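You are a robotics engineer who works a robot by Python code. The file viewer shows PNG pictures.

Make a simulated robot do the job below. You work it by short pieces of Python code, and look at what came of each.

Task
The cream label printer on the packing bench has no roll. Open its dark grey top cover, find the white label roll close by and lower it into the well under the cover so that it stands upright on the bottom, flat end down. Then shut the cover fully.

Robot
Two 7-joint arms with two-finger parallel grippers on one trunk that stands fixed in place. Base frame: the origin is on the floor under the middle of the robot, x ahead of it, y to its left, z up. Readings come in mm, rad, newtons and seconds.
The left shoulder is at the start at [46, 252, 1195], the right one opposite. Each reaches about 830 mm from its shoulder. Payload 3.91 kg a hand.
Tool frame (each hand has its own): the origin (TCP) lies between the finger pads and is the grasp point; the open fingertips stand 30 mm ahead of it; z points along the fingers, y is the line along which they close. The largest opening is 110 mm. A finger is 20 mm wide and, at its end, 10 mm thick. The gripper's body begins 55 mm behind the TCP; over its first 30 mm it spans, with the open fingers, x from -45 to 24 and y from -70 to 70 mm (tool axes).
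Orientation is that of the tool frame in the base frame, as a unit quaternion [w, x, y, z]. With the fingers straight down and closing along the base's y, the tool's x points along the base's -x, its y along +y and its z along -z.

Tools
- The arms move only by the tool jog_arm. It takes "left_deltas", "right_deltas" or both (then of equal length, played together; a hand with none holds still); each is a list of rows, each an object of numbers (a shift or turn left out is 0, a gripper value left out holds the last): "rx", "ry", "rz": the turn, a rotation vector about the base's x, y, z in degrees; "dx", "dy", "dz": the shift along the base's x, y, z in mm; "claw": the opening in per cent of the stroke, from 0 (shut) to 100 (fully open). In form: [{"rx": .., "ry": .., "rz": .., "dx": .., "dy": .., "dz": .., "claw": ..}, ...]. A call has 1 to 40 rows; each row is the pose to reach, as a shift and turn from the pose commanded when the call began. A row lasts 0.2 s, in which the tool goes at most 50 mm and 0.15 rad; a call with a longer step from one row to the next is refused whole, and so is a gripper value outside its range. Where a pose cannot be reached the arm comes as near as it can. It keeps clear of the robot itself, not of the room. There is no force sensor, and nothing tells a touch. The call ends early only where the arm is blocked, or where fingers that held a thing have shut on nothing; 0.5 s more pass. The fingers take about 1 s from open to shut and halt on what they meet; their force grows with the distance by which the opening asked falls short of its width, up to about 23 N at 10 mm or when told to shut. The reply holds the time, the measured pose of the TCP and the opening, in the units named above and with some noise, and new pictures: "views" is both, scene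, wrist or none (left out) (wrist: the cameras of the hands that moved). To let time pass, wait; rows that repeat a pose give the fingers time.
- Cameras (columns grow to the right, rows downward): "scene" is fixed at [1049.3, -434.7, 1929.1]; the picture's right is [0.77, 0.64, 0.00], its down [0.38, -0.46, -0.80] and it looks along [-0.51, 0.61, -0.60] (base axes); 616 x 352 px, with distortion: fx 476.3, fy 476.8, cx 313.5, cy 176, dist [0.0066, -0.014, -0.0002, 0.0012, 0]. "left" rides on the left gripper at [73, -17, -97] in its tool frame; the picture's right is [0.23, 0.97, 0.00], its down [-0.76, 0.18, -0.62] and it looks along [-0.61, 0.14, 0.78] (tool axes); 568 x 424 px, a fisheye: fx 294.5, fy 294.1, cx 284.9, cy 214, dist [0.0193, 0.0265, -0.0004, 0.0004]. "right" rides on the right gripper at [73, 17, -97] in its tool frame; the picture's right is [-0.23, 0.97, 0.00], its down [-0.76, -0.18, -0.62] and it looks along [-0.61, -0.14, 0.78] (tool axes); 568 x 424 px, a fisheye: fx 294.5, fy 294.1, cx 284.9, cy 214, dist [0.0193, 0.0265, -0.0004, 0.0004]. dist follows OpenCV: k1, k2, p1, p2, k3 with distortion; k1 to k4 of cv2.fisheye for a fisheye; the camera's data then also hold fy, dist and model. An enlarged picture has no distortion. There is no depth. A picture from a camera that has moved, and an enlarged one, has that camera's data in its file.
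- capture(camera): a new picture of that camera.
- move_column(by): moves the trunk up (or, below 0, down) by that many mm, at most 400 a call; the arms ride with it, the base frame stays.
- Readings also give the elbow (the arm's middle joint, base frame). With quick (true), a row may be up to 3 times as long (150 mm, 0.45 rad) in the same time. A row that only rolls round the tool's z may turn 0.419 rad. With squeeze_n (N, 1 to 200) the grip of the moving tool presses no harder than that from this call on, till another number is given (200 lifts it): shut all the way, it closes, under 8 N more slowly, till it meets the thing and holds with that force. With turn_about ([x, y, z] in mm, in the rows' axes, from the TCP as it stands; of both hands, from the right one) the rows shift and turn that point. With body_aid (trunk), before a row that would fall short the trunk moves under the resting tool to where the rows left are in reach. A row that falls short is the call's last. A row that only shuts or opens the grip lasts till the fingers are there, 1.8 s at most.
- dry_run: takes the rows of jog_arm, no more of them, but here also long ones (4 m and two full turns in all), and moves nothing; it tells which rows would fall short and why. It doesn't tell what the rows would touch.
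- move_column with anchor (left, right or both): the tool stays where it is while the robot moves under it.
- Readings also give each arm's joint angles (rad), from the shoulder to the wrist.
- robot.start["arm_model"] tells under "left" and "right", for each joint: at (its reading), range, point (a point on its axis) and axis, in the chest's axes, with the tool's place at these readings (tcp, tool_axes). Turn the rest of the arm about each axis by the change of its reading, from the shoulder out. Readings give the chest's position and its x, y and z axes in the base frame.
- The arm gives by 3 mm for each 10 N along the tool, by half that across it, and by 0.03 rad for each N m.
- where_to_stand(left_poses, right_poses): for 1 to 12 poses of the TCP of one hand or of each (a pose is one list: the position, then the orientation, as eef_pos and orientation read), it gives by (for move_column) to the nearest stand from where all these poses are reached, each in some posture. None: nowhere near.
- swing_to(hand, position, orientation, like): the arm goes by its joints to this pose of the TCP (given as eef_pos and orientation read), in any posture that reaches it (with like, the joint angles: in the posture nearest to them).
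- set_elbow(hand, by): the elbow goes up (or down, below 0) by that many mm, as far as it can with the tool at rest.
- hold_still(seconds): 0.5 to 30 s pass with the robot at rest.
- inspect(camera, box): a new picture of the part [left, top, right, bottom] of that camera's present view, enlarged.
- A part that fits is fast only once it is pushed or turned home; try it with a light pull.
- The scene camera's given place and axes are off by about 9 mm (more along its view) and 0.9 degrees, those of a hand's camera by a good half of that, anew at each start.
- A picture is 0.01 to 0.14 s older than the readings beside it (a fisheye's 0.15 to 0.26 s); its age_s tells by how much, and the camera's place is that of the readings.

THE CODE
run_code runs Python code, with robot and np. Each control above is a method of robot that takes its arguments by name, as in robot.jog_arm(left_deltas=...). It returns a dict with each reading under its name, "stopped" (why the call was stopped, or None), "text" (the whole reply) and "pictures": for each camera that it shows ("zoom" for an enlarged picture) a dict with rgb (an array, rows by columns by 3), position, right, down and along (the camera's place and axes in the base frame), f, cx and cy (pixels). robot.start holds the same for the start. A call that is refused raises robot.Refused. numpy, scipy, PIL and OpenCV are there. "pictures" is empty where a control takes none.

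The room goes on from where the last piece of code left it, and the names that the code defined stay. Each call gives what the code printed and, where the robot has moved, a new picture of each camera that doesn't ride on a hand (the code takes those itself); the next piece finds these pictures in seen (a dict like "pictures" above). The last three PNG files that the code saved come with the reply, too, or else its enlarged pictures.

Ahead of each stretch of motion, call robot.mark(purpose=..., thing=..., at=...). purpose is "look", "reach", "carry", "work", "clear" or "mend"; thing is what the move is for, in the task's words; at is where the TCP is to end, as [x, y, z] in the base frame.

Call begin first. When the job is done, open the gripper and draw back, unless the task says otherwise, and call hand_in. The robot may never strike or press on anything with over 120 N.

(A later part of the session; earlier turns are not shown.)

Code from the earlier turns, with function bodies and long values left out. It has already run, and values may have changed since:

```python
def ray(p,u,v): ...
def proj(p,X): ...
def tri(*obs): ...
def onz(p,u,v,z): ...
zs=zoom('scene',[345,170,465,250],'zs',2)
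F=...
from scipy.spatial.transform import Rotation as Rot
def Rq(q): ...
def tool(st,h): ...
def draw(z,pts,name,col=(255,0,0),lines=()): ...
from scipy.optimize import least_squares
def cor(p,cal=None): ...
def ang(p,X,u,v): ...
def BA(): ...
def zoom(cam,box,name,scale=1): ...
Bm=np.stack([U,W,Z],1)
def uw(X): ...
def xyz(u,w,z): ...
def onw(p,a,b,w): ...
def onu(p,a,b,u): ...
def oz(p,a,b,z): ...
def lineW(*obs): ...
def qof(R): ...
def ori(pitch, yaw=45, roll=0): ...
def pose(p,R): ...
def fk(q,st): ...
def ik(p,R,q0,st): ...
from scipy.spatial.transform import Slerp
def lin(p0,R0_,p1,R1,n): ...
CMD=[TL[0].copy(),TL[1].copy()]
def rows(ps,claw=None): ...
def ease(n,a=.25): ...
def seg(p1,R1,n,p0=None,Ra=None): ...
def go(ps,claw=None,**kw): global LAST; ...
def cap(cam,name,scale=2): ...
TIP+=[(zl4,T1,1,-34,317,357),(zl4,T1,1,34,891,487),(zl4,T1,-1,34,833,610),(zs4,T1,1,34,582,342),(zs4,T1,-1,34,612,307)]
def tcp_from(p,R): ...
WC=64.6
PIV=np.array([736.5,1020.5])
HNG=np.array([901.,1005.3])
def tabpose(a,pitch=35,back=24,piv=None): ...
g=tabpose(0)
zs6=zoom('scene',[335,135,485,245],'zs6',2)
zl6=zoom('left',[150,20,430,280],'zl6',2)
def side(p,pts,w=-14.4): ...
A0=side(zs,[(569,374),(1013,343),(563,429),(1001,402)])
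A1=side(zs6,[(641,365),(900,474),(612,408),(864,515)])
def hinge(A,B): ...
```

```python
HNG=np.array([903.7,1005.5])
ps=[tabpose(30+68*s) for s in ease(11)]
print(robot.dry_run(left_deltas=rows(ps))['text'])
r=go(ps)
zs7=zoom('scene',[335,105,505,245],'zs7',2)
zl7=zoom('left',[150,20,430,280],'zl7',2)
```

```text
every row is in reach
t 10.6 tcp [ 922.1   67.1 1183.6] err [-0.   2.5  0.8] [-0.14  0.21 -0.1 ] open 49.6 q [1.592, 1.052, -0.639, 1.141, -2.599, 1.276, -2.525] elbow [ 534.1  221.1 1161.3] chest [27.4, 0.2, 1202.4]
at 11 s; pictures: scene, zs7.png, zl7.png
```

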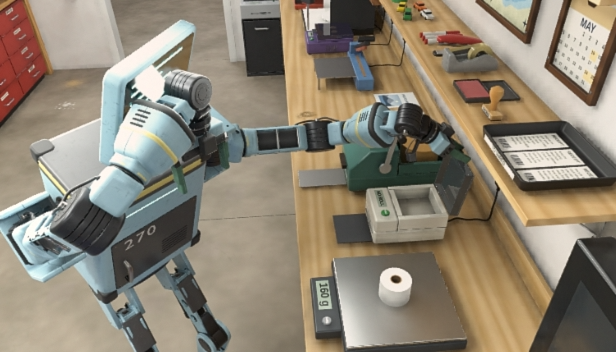

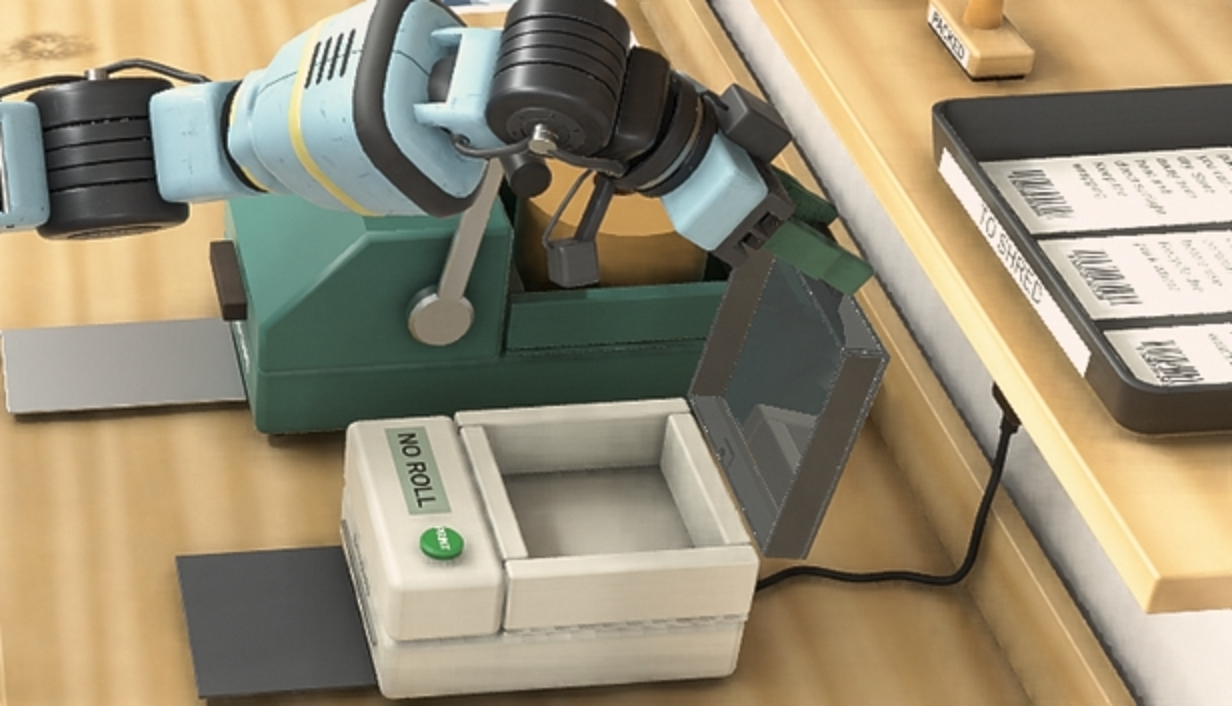

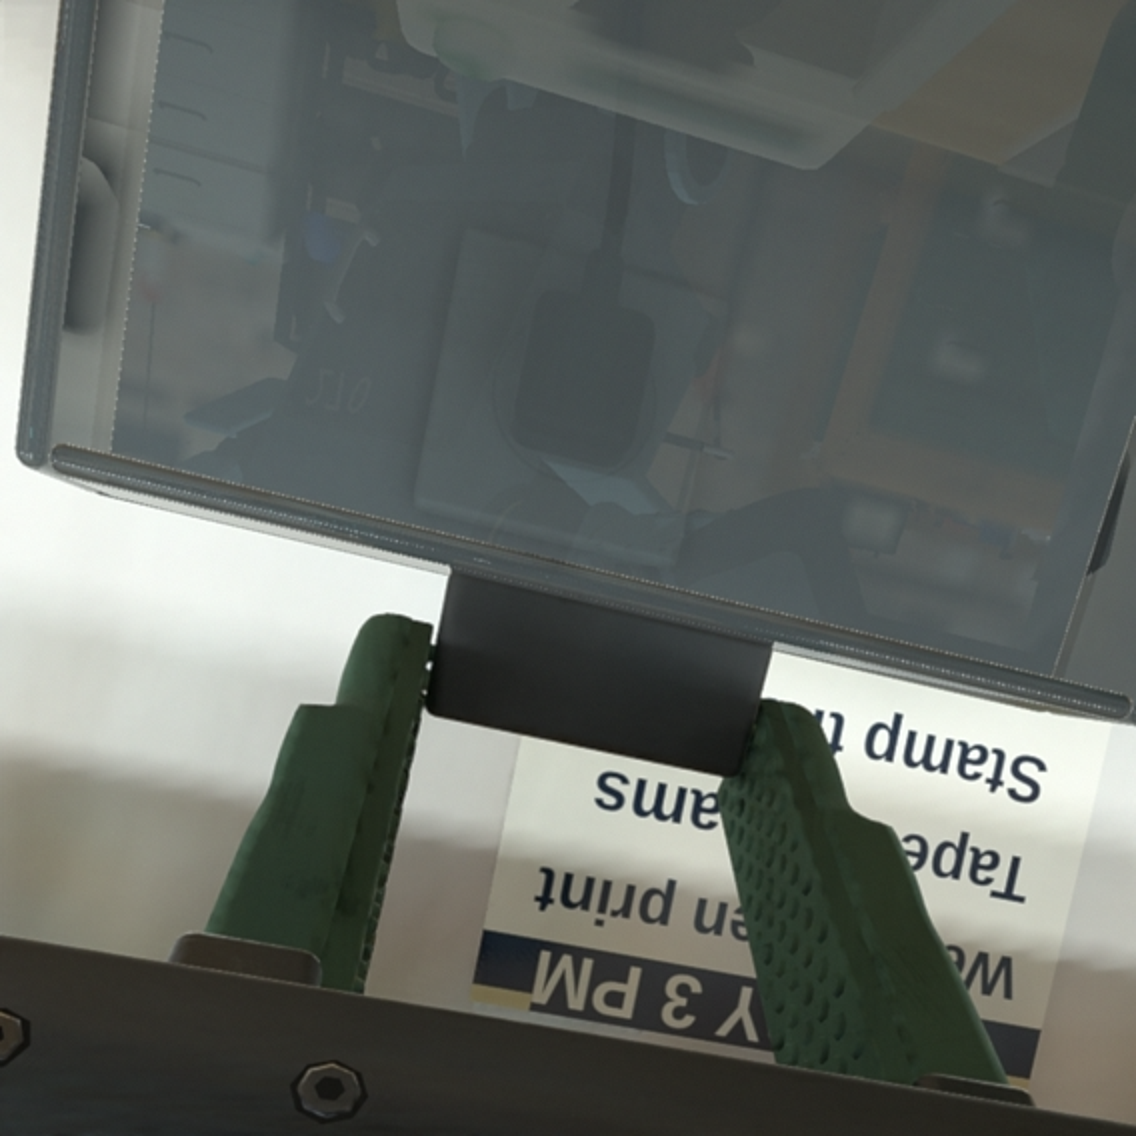

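```python
A2=side(zs7,[(888,356),(806,558),(847,350),(762,556)]);print(A2,hinge(A0,A2))
print('well top',[oz(zs7,a,b,1005) for a,b in[(484,425),(667,416),(527,557),(729,546)]],'floor',onw(zs7,660,466,128),onu(zs7,660,466,887),onu(zs7,693,545,887))
robot.mark(purpose='clear',thing='top cover of the label printer',at=list(map(float,CMD[0])))
r=go([tuple(CMD)],[64])
zs8=zoom('scene',[335,105,505,245],'zs8',2)
zl8=zoom('left',[150,20,430,280],'zl8',2)
```

```text
[[ 949.7 1149.9]
 [ 928.2 1003.4]
 [ 925.5 1155.7]
 [ 901.1 1007.1]] (np.float64(99.19570279610502), array([ 901.727, 1006.16 ]), np.float64(1.1926605083165356))
well top [array([ 766. ,  126.8, 1005. ]), array([ 883.3,  125. , 1005. ]), array([ 764.5,   -0.2, 1005. ]), array([ 885.5,   -1.5, 1005. ])] floor [885.4 128.  961.6] [887.  132.2 958.1] [887.   55.5 956.6]
t 11.2 tcp [ 922.6   63.4 1184.6] err [ 0.5 -1.2  1.8] [-0.14  0.21 -0.1 ] open 70.1 q [1.595, 1.051, -0.639, 1.138, -2.601, 1.278, -2.527] elbow [ 536.2  217.  1161.2] chest [27.5, -0.2, 1202.4]
at 11 s; pictures: scene, zs8.png, zl8.png
```

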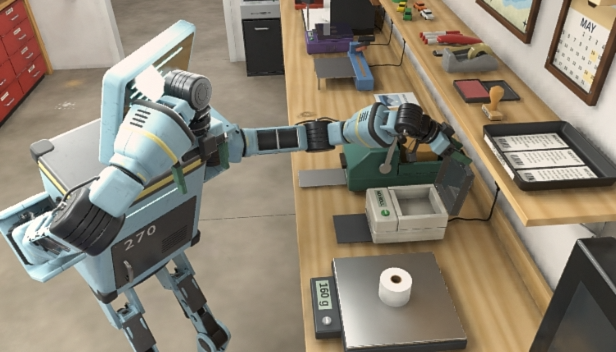

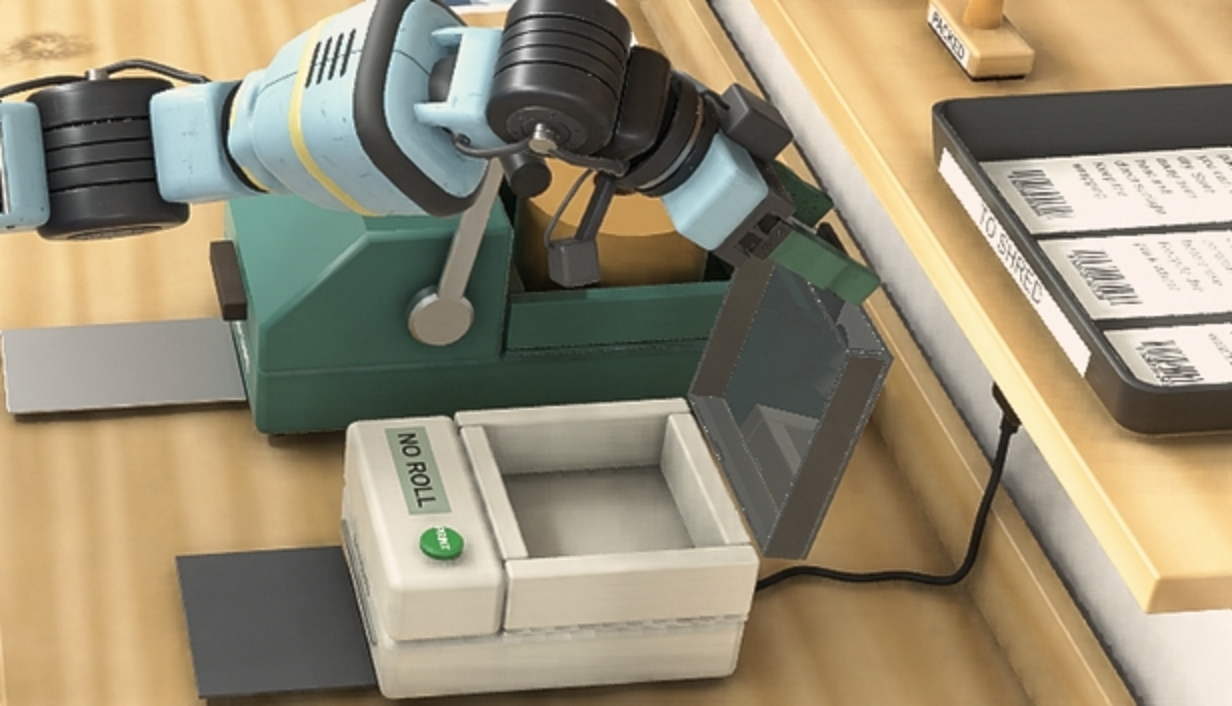

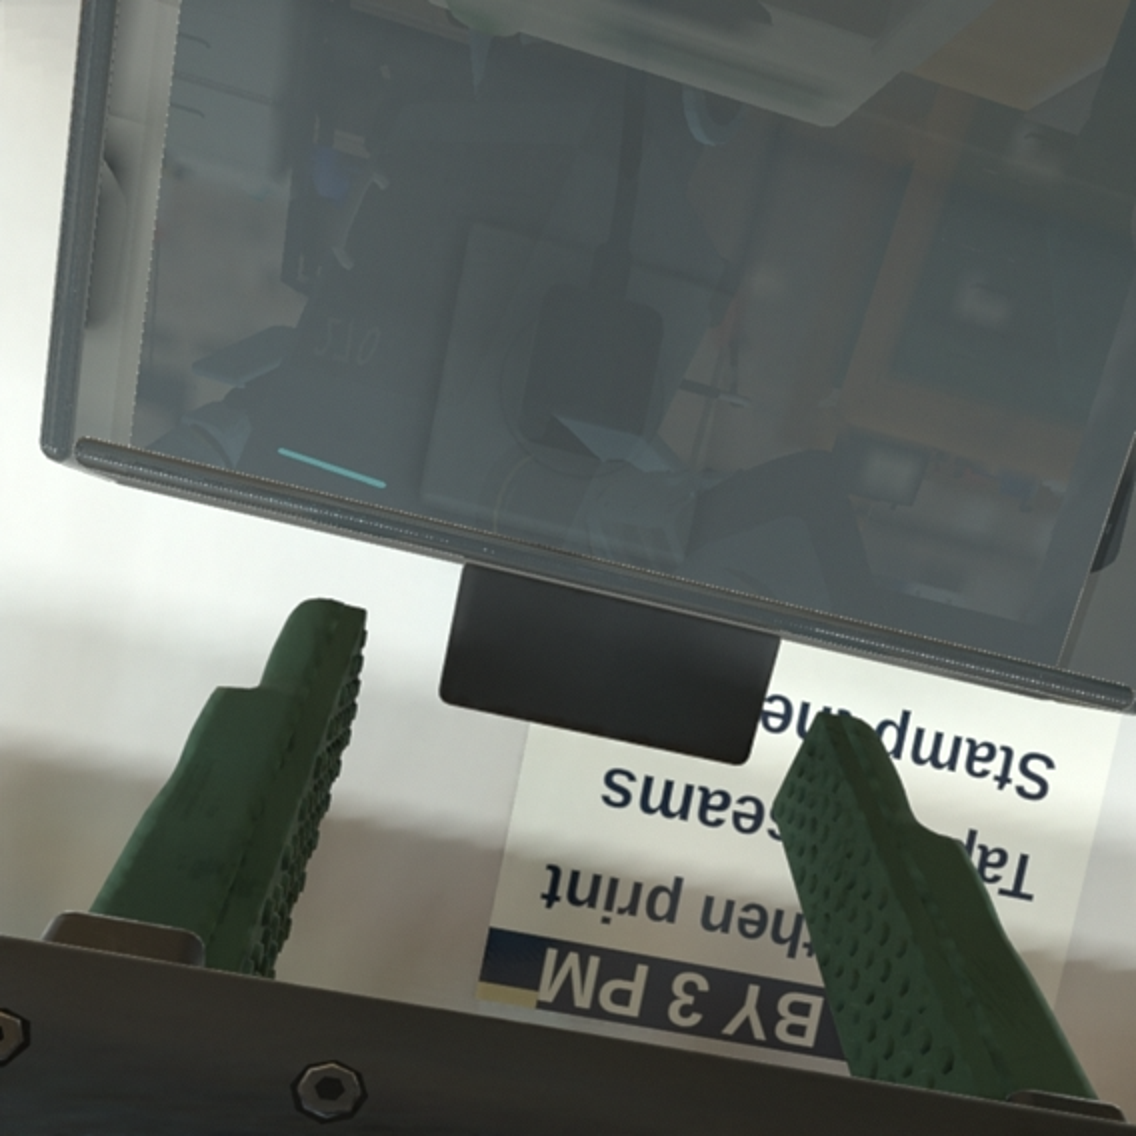

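```python
from scipy.interpolate import PchipInterpolator, CubicSpline
def path(keys,n):
    ks=[tuple(CMD)]+keys;Ps=np.array([k[0] for k in ks]);d=np.r_[0,np.cumsum(np.linalg.norm(np.diff(Ps,axis=0),axis=1))];d/=d[-1]
    f=PchipInterpolator(d,Ps@Bm);sl=Slerp(d,Rot.from_matrix([k[1] for k in ks]))
    return [(Bm@f(min(s,1)),sl(min(s,1)).as_matrix()) for s in ease(n)]
PIT=62
Rg=ori(PIT,18);G=xyz(691,-245,995)
ps=path([(xyz(870,58,1202),ori(37,44)),(xyz(760,-70,1170),ori(50,31)),(G-70*Rg[:,2],Rg)],14)
print([list(uw(p)) for p,R in ps[:5]])
print(robot.dry_run(left_deltas=rows(ps+[(G,Rg),(G+[0,0,90],Rg),(xyz(825,64,1085),ori(PIT)),(xyz(825,64,1008),ori(PIT))]))['text'])
robot.mark(purpose='reach',thing='white label roll',at=list(map(float,G)))
r=go(ps,np.linspace(64,100,14))
T2=tool(r,'left')
zs9=zoom('scene',[320,200,480,330],'zs9',2)
zl9=zoom('left',[130,40,450,300],'zl9',2)
```

```text
[[np.float64(911.5), np.float64(64.3), np.float64(1187.9)], [np.float64(890.3), np.float64(61.9), np.float64(1197.4)], [np.float64(862.4), np.float64(55.6), np.float64(1201.8)], [np.float64(833.7), np.float64(35.3), np.float64(1198.3)], [np.float64(807.6), np.float64(3.2), np.float64(1191.1)]]
every row is in reach
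t 14.5 tcp [ 660.7 -230.5 1056.7] err [-1.  -0.4 -0.1] [-0.2   0.09 -0.14] open 109.5 q [1.525, 0.649, -0.841, 1.546, -2.347, 1.724, -2.257] elbow [ 527.9   88.6 1103.9] chest [27.8, 0.2, 1201.1]
at 14 s; pictures: scene, zs9.png, zl9.png
```

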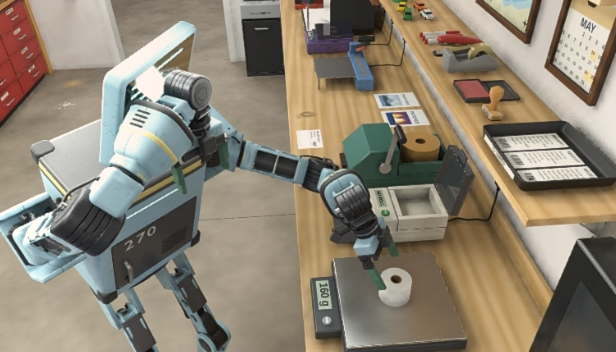

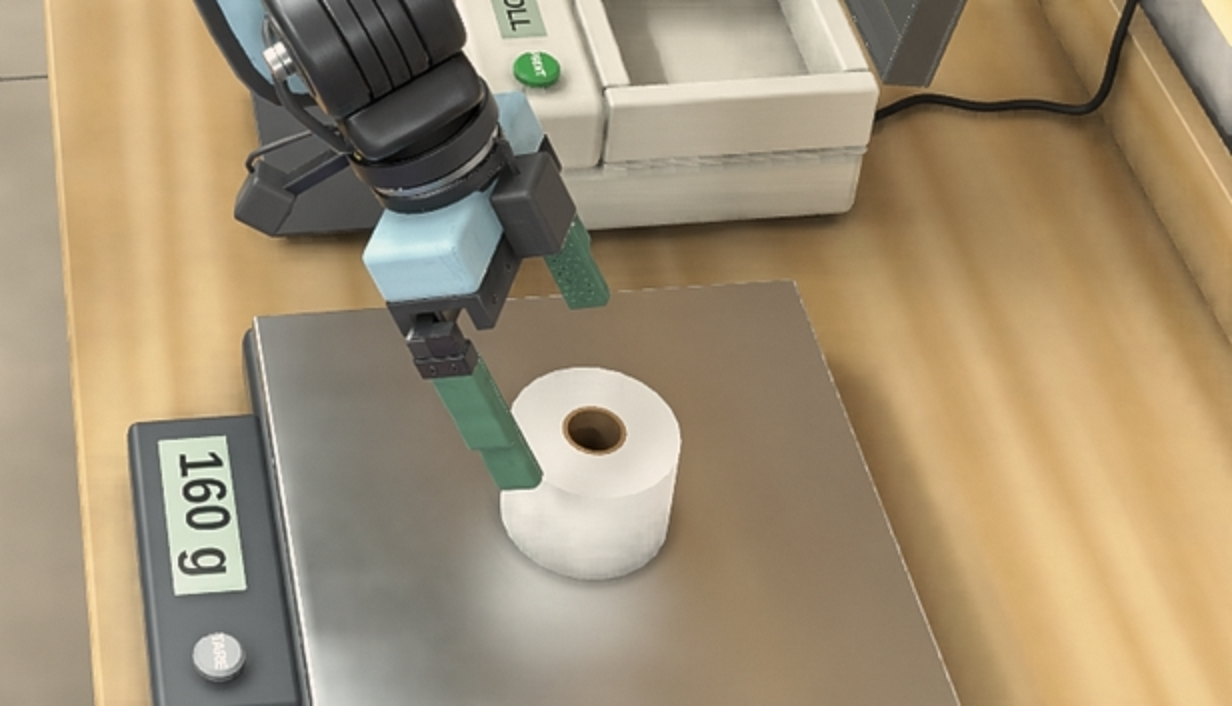

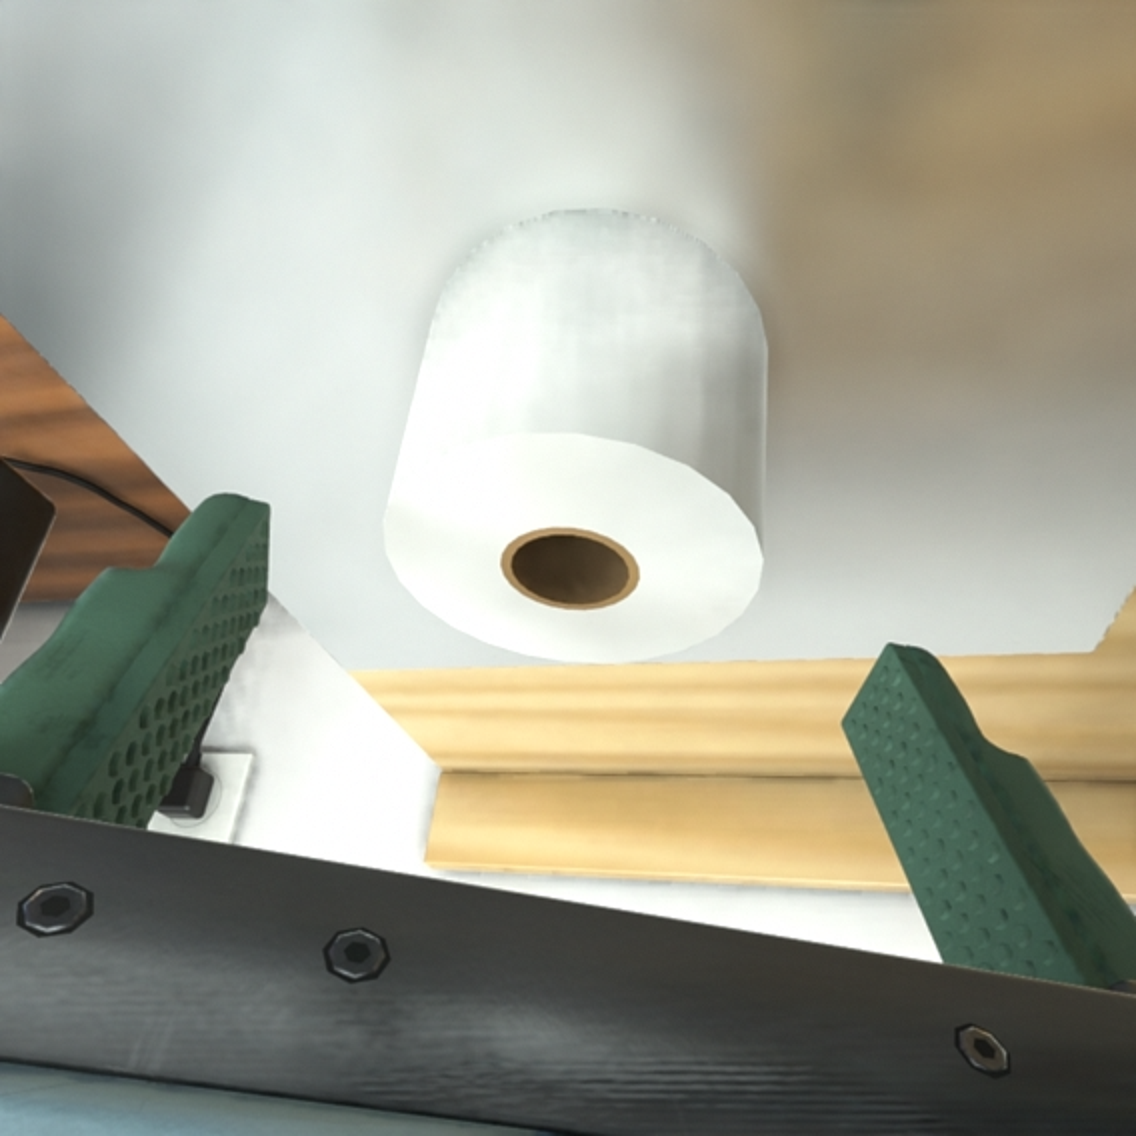

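```python
F['roll_top'].append((zl9,570,569.5));F['sc_BL'].append((zl9,1097,651))
TIP+=[(zs9,T2,1,55,570,310),(zs9,T2,-1,55,607,307)]
F['floor_BL']=[(zs7,660,466),(zl6,834,300)]
P=BA()
for k in ['roll_top','sc_FL','sc_BL','sc_FR','floor_BL','cov_FR_bot','cov_BR_top','tab_FR_top','tab_FL_top']: print(k,uw(P[k]),tri(*[(cor(p),u,w) for p,u,w in F[k]])[1])
print(oz(zl9,570,569.5,P['roll_top'][2]),uw(tcp_from(zl9,T2[1])),uw(CMD[0]))
c=P['roll_top'];circ=lambda c,r: np.array([c+r*np.array([np.cos(a),np.sin(a),0]) for a in np.linspace(0,2*np.pi,36)])
draw(cor(zl9),np.r_[circ(c,40),circ(c-[0,0,60],40)],'d1')
```

```text
cost 41.95823131896338 354 2.4971531584234583
{'scene': array([ -5.27,  -9.34, -11.02,   0.66,  -1.11,   0.22]), 'left': array([-5.38,  1.17, -5.4 , -0.24, -0.18, -0.4 ]), 'right': array([ 1.08, -1.56,  8.74, -0.23,  0.52, -0.07])} [  9.4  29.5  22.7  25.  -63.2  23.1  45.3 -63.4]
roll_top [ 689.8 -245.7 1006.9] [1.3, 0.3, 1.2]
sc_FL [ 548.1 -100.9  948. ] [0.5, 0.5, 0.0]
sc_BL [ 834.2 -102.   948. ] [1.6, 0.7, 1.0, 0.2, 0.6]
sc_FR [ 546.6 -387.2  947.7] [0.1, 0.4, 0.4]
floor_BL [886.1 130.6 961.4] [0.9, 0.9]
cov_FR_bot [ 750.5  -14.1 1005.6] [0.2, 0.3, 0.2, 0.5]
cov_BR_top [ 898.9  -14.7 1032.3] [0.3, 0.3, 0.1]
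tab_FR_top [ 729.2   39.1 1022.9] [0.4, 1.0, 1.1]
tab_FL_top [ 729.2   89.1 1022.7] [0.2, 0.5, 0.6]
[ 689.1 -246.1 1006.9] [ 659.5 -231.4 1056.3] [ 661.7 -230.1 1056.8]
at 14 s; pictures: d1.png
```

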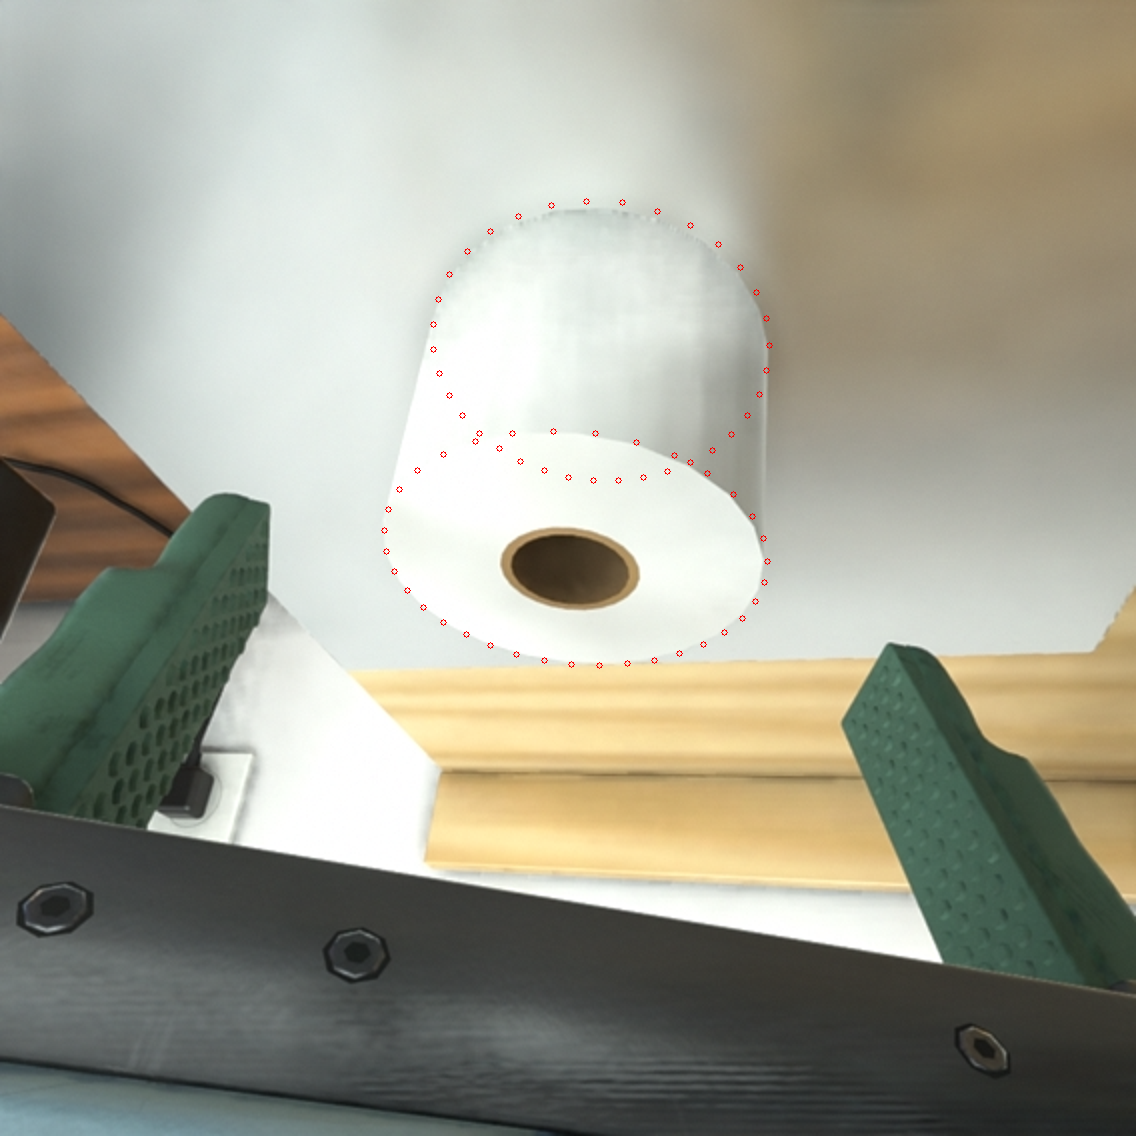

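```python
G=xyz(690.3,-245.4,993)
r=go(seg(G,Rg,5)+[(G,Rg)],[100]*5+[0],squeeze_n=20)
zl10=zoom('left',[130,40,450,300],'zl10',2)
print(uw(tcp_from(zl10,Rg)))
if 75<r['left_gripper_width']<83 and not r['stopped']:
    Rw=ori(PIT);D=xyz(825,64.5,1006)
    robot.mark(purpose='carry',thing='white label roll',at=list(map(float,D)))
    ps=path([(G+xyz(2,3,40),Rg),(xyz(725,-170,1080),ori(PIT,25)),(xyz(805,10,1083),ori(PIT,41)),(D+[0,0,66],Rw)],14)
    print([tuple(map(float,uw(p))) for p,R in ps])
    r=go(ps)
    zs11=zoom('scene',[335,105,505,245],'zs11',2)
    zl11=zoom('left',[110,10,470,300],'zl11',2)
```

```text
t 17.0 tcp [ 688.9 -244.3  993.8] err [-1.4  1.1  0.8] [-0.2   0.09 -0.14] open 79.9 q [1.47, 0.616, -0.894, 1.382, -2.396, 1.541, -2.309] elbow [ 522.    79.9 1085.2] chest [27.7, 0.3, 1201.1]
[ 689.4 -245.7  993.3]
[(690.4, -245.2, 1003.5), (691.4, -243.8, 1023.2), (695.2, -236.7, 1045.1), (707.5, -209.4, 1067.2), (722.5, -175.7, 1079.4), (735.9, -146.1, 1080.8), (750.0, -115.4, 1081.7), (764.6, -83.7, 1082.3), (779.1, -51.4, 1082.7), (793.1, -19.1, 1082.9), (806.1, 12.7, 1083.0), (816.0, 39.0, 1078.8), (822.1, 56.3, 1074.2), (825.0, 64.5, 1072.0)]
t 20.2 tcp [ 824.5   65.2 1073.5] err [-0.5  0.7  1.5] [ 0.08  0.23 -0.  ] open 79.9 q [1.393, 1.176, -0.66, 1.374, -2.22, 1.588, -2.372] elbow [ 520.   261.3 1143.1] chest [27.4, 0.4, 1202.0]
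at 20 s; pictures: scene, zl10.png, zs11.png, zl11.png
```

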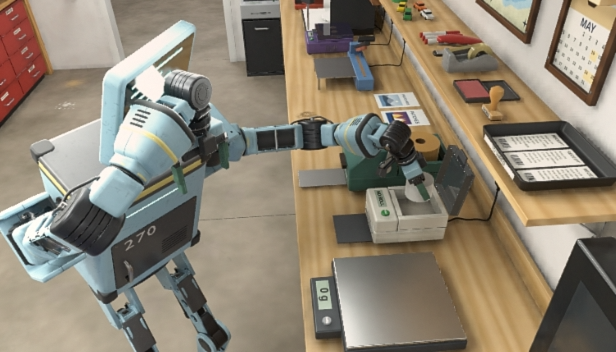

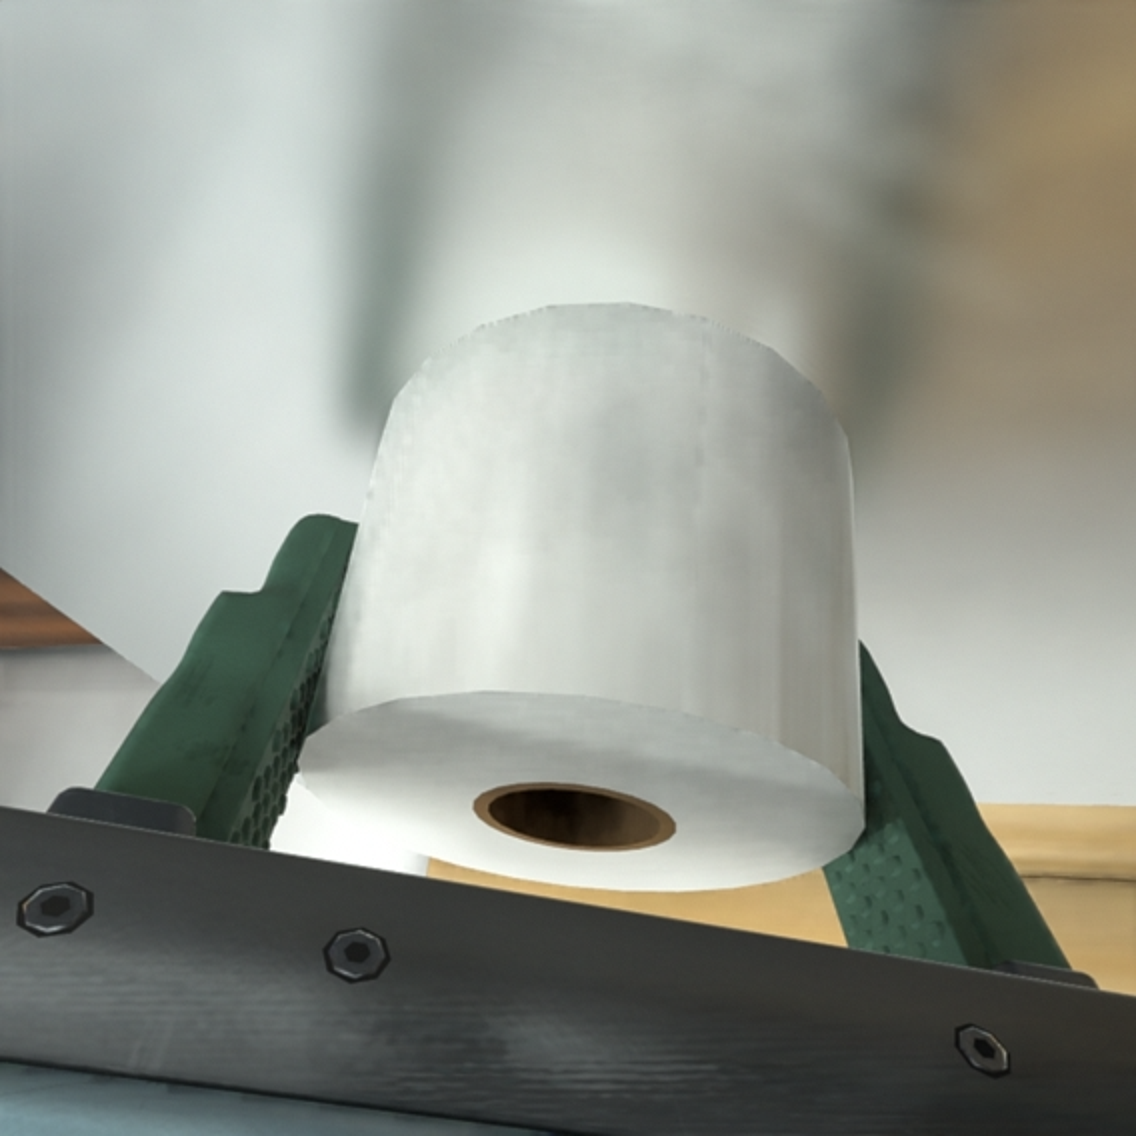

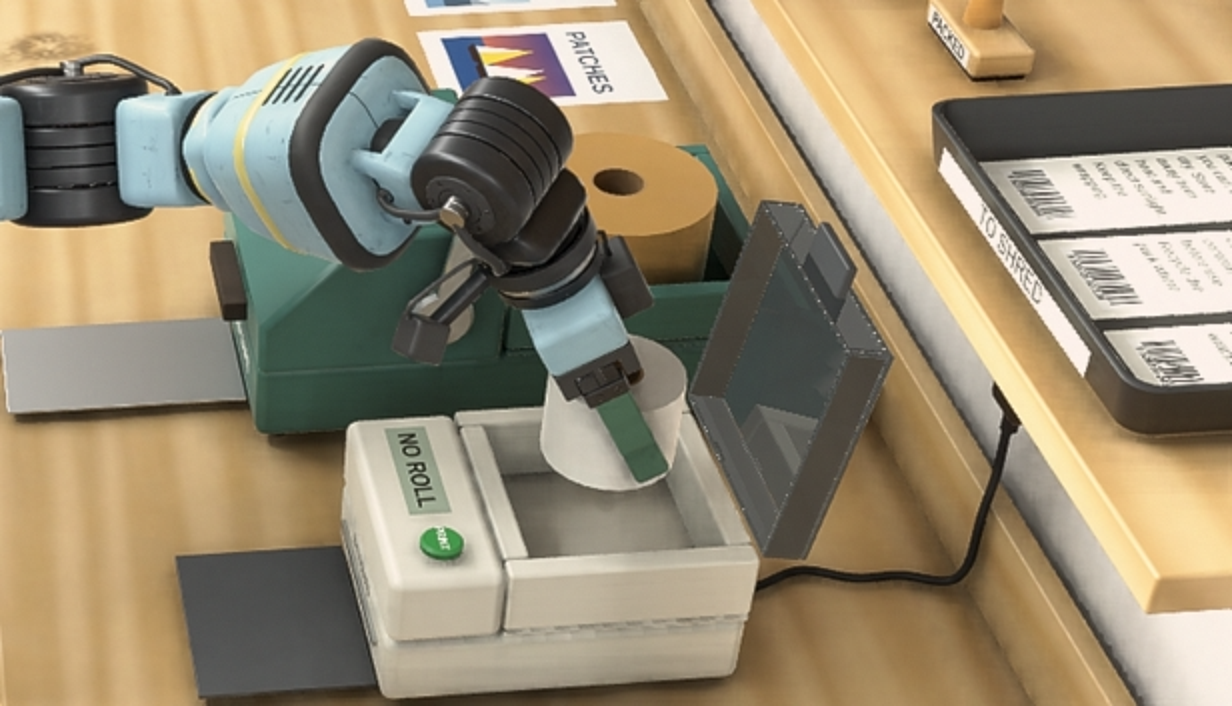

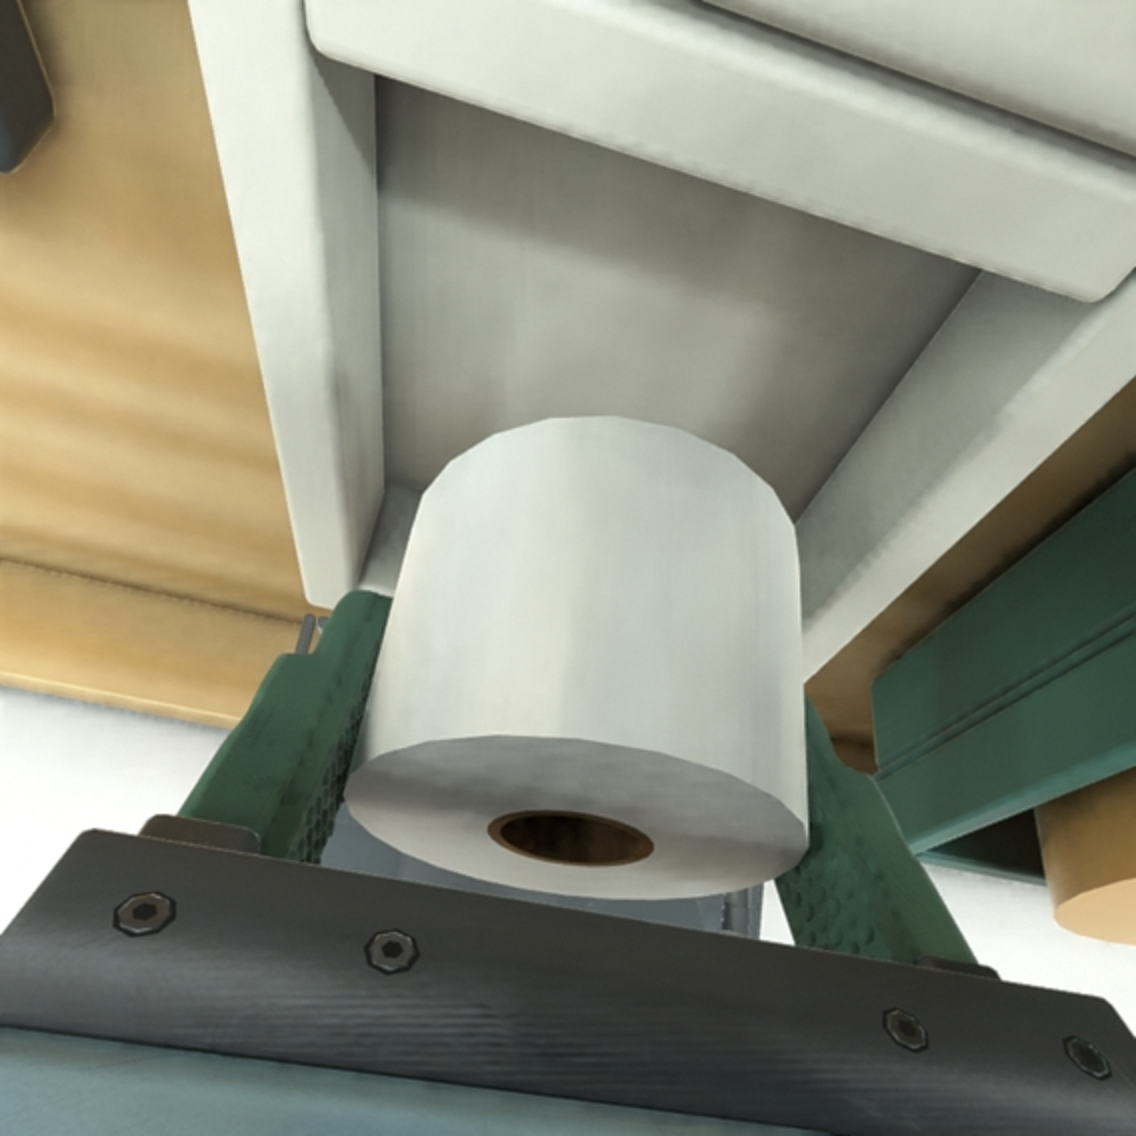

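```python
t11=tcp_from(zl11,Rw);print(uw(t11))
ztop=1006.7+t11[2]-993.3
print('roll top',oz(zl10,575,818,1006.7),oz(zl11,571,839,ztop))
print('well rim',[oz(zl11,a,b,1003.5) for a,b in[(312,50),(1102,303),(355,590)]])
print('floor BR',[uw(tri((cor(zl11),385,483),(cor(zl6),379,175))[0])],onu(zl11,385,483,886),onw(zl11,900,380,129.5))
c=xyz(*oz(zl11,571,839,ztop))
draw(cor(zs11),np.r_[circ(c,40),circ(c-[0,0,58],40)],'d1')
draw(cor(zl11),np.r_[circ(c,40),circ(c-[0,0,58],40)],'d2')
```

```text
[ 824.5   64.7 1073.4]
roll top [ 697.8 -248.  1006.7] [ 832.9   66.8 1086.8]
well rim [array([ 765.8,    5.9, 1003.5]), array([ 765.8,  132.2, 1003.5]), array([ 886.1,    5.4, 1003.5])]
floor BR [array([882.1,   4.9, 964.6])] [886.    5.6 960.7] [806.8 129.5 969.1]
at 20 s; pictures: d1.png, d2.png
```

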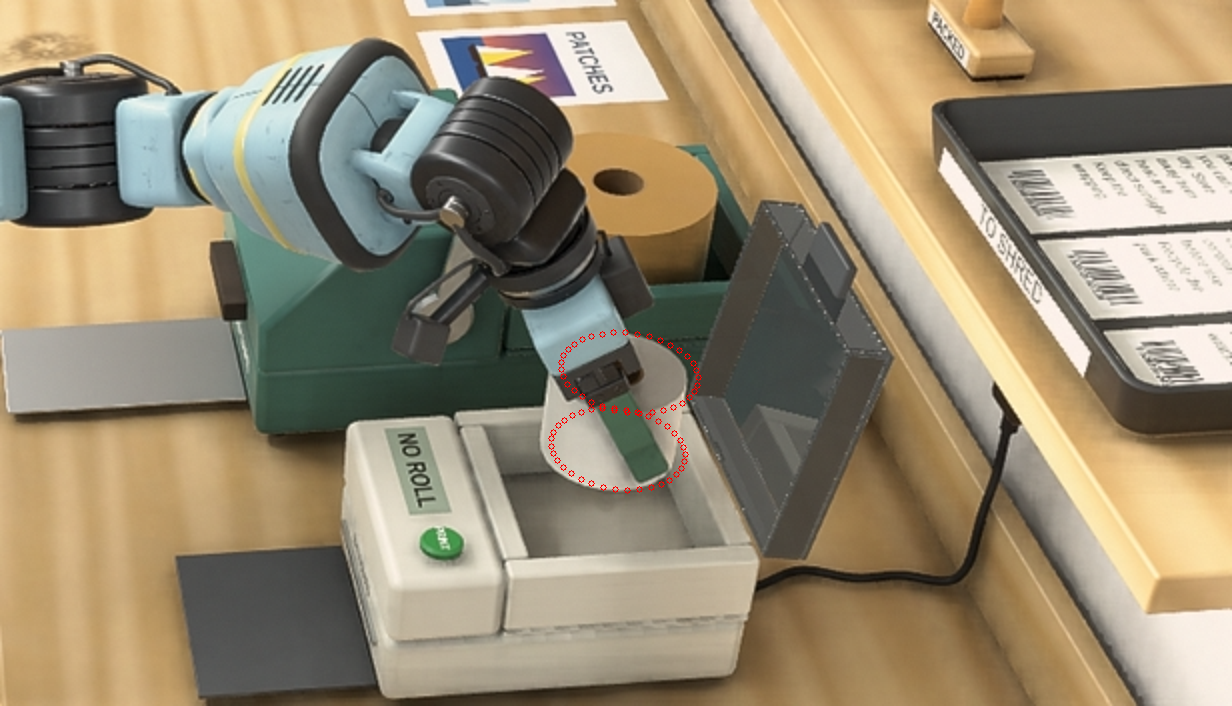

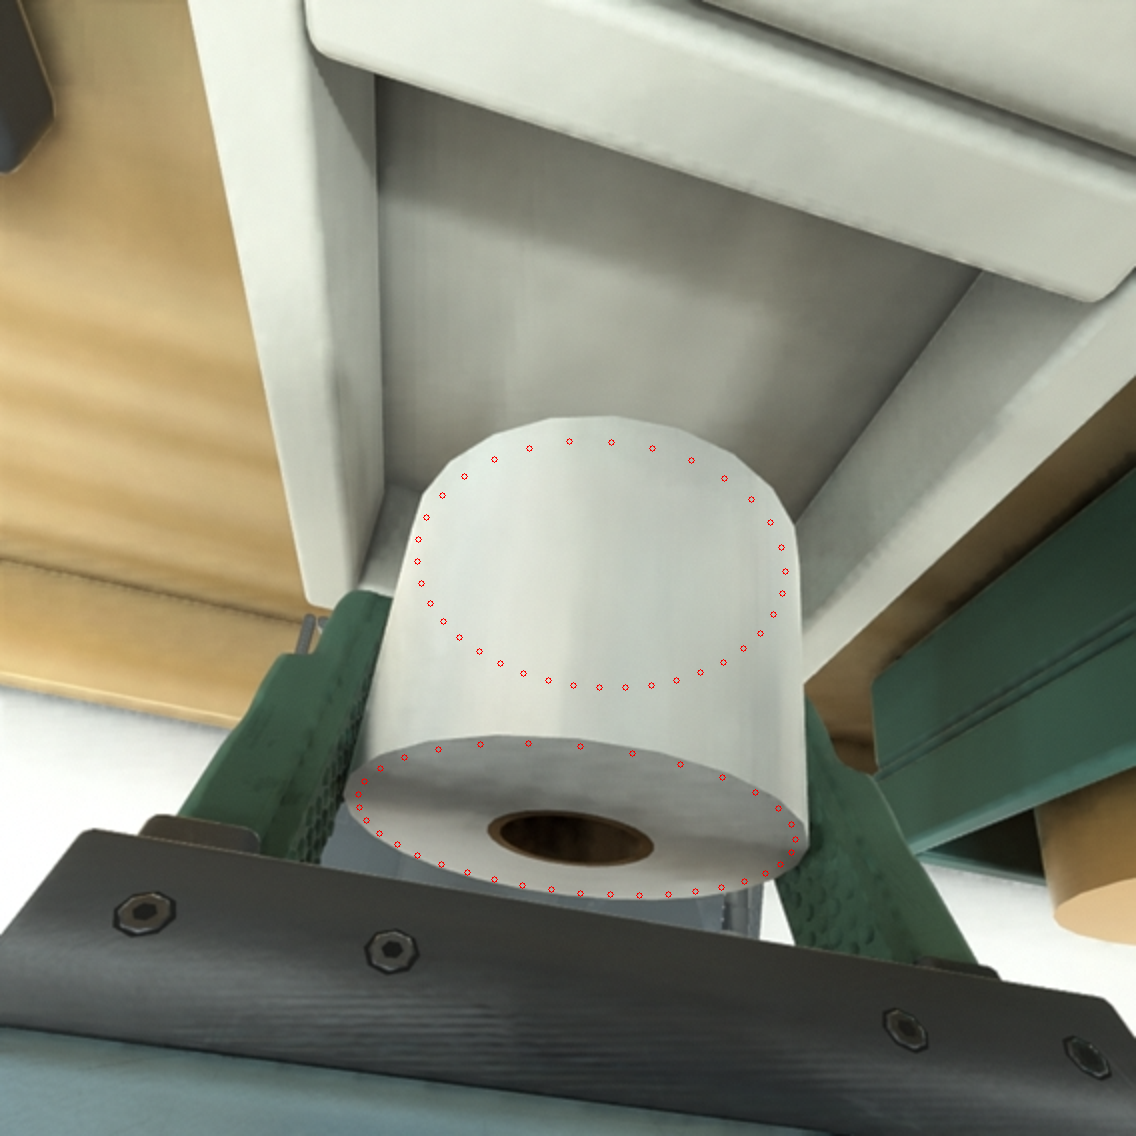

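```python
def fitroll(obs,c0,fixz=False):
    def f(c):
        r=[]
        for p,top,pts in obs:
            cp=cor(p);a=np.linspace(0,2*np.pi,720);cc=xyz(*c)-[0,0,0 if top else 58]
            uv=proj(cp,cc+40*np.c_[np.cos(a),np.sin(a),0*a])
            for q in pts:
                d=np.linalg.norm(uv-q,axis=1);i=min(d.argmin(),718);t=uv[i+1]-uv[i];e=q-uv[i];r.append((t[0]*e[1]-t[1]*e[0])/np.linalg.norm(t))
        if fixz:r.append((c[2]-c0[2])*50)
        return r
    s=least_squares(f,c0,diff_step=1e-4);return s.x.round(1),np.abs(s.fun).max().round(1)
oh=[(zl11,1,[(345,790),(500,735),(650,752),(808,840),(650,899),(450,868)]),(zl11,0,[(422,495),(495,434),(610,417),(730,450),(794,525)])]
os_=[(zs11,0,[(541,440),(570,477),(615,490),(650,484)]),(zs11,1,[(686,380),(660,345),(635,337)])]
print(fitroll(oh,[825,65,1087]),fitroll(os_,[825,65,1087],True),fitroll(oh+os_,[825,65,1087]))
print('rim at other z',[[oz(zl11,a,b,z) for a,b in[(312,50),(1102,303),(190,0),(305,603),(1136,375),(808,682)]] for z in(1003.5,1006)])
```

```text
(array([ 826.2,   65.6, 1089.2]), np.float64(3.1)) (array([ 826.4,   67.2, 1087. ]), np.float64(1.8)) (array([ 826.1,   65.6, 1089.2]), np.float64(3.4))
rim at other z [[array([ 765.8,    5.9, 1003.5]), array([ 765.8,  132.2, 1003.5]), array([ 764.7,   -9.8, 1003.5]), array([ 898.1,  -10.4, 1003.5]), array([ 774.3,  148.4, 1003.5]), array([ 883.6,  149.5, 1003.5])], [array([ 764.7,    6.6, 1006. ]), array([ 764.7,  130.5, 1006. ]), array([ 763.6,   -8.8, 1006. ]), array([ 894.3,   -9.3, 1006. ]), array([ 773. ,  146.2, 1006. ]), array([ 880.1,  147.4, 1006. ])]]
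at 20 s; pictures: none, as the robot has not moved
```

```python
D=xyz(825,66,1004.5)
ps=[(xyz(825,w,z),Rw) for w,z in[(65.3,1065),(66,1051),(66,1035),(66,1021),(66,1012),(66,1007),(66,1004.5)]]
r=go(ps)
zs12=zoom('scene',[350,140,490,245],'zs12',2)
zl12=zoom('left',[110,10,470,300],'zl12',2)
print(uw(tcp_from(zl12,Rw)))
```

```text
t 21.9 tcp [ 826.7   66.9 1006.2] err [1.7 0.9 1.7] [-0.22 -0.04  0.16] open 79.9 q [1.244, 1.196, -0.682, 1.377, -2.208, 1.424, -2.313] elbow [ 512.4  272.8 1123.8] chest [27.5, 0.3, 1202.0]
[ 825.8   66.4 1005.7]
at 22 s; pictures: scene, zs12.png, zl12.png
```

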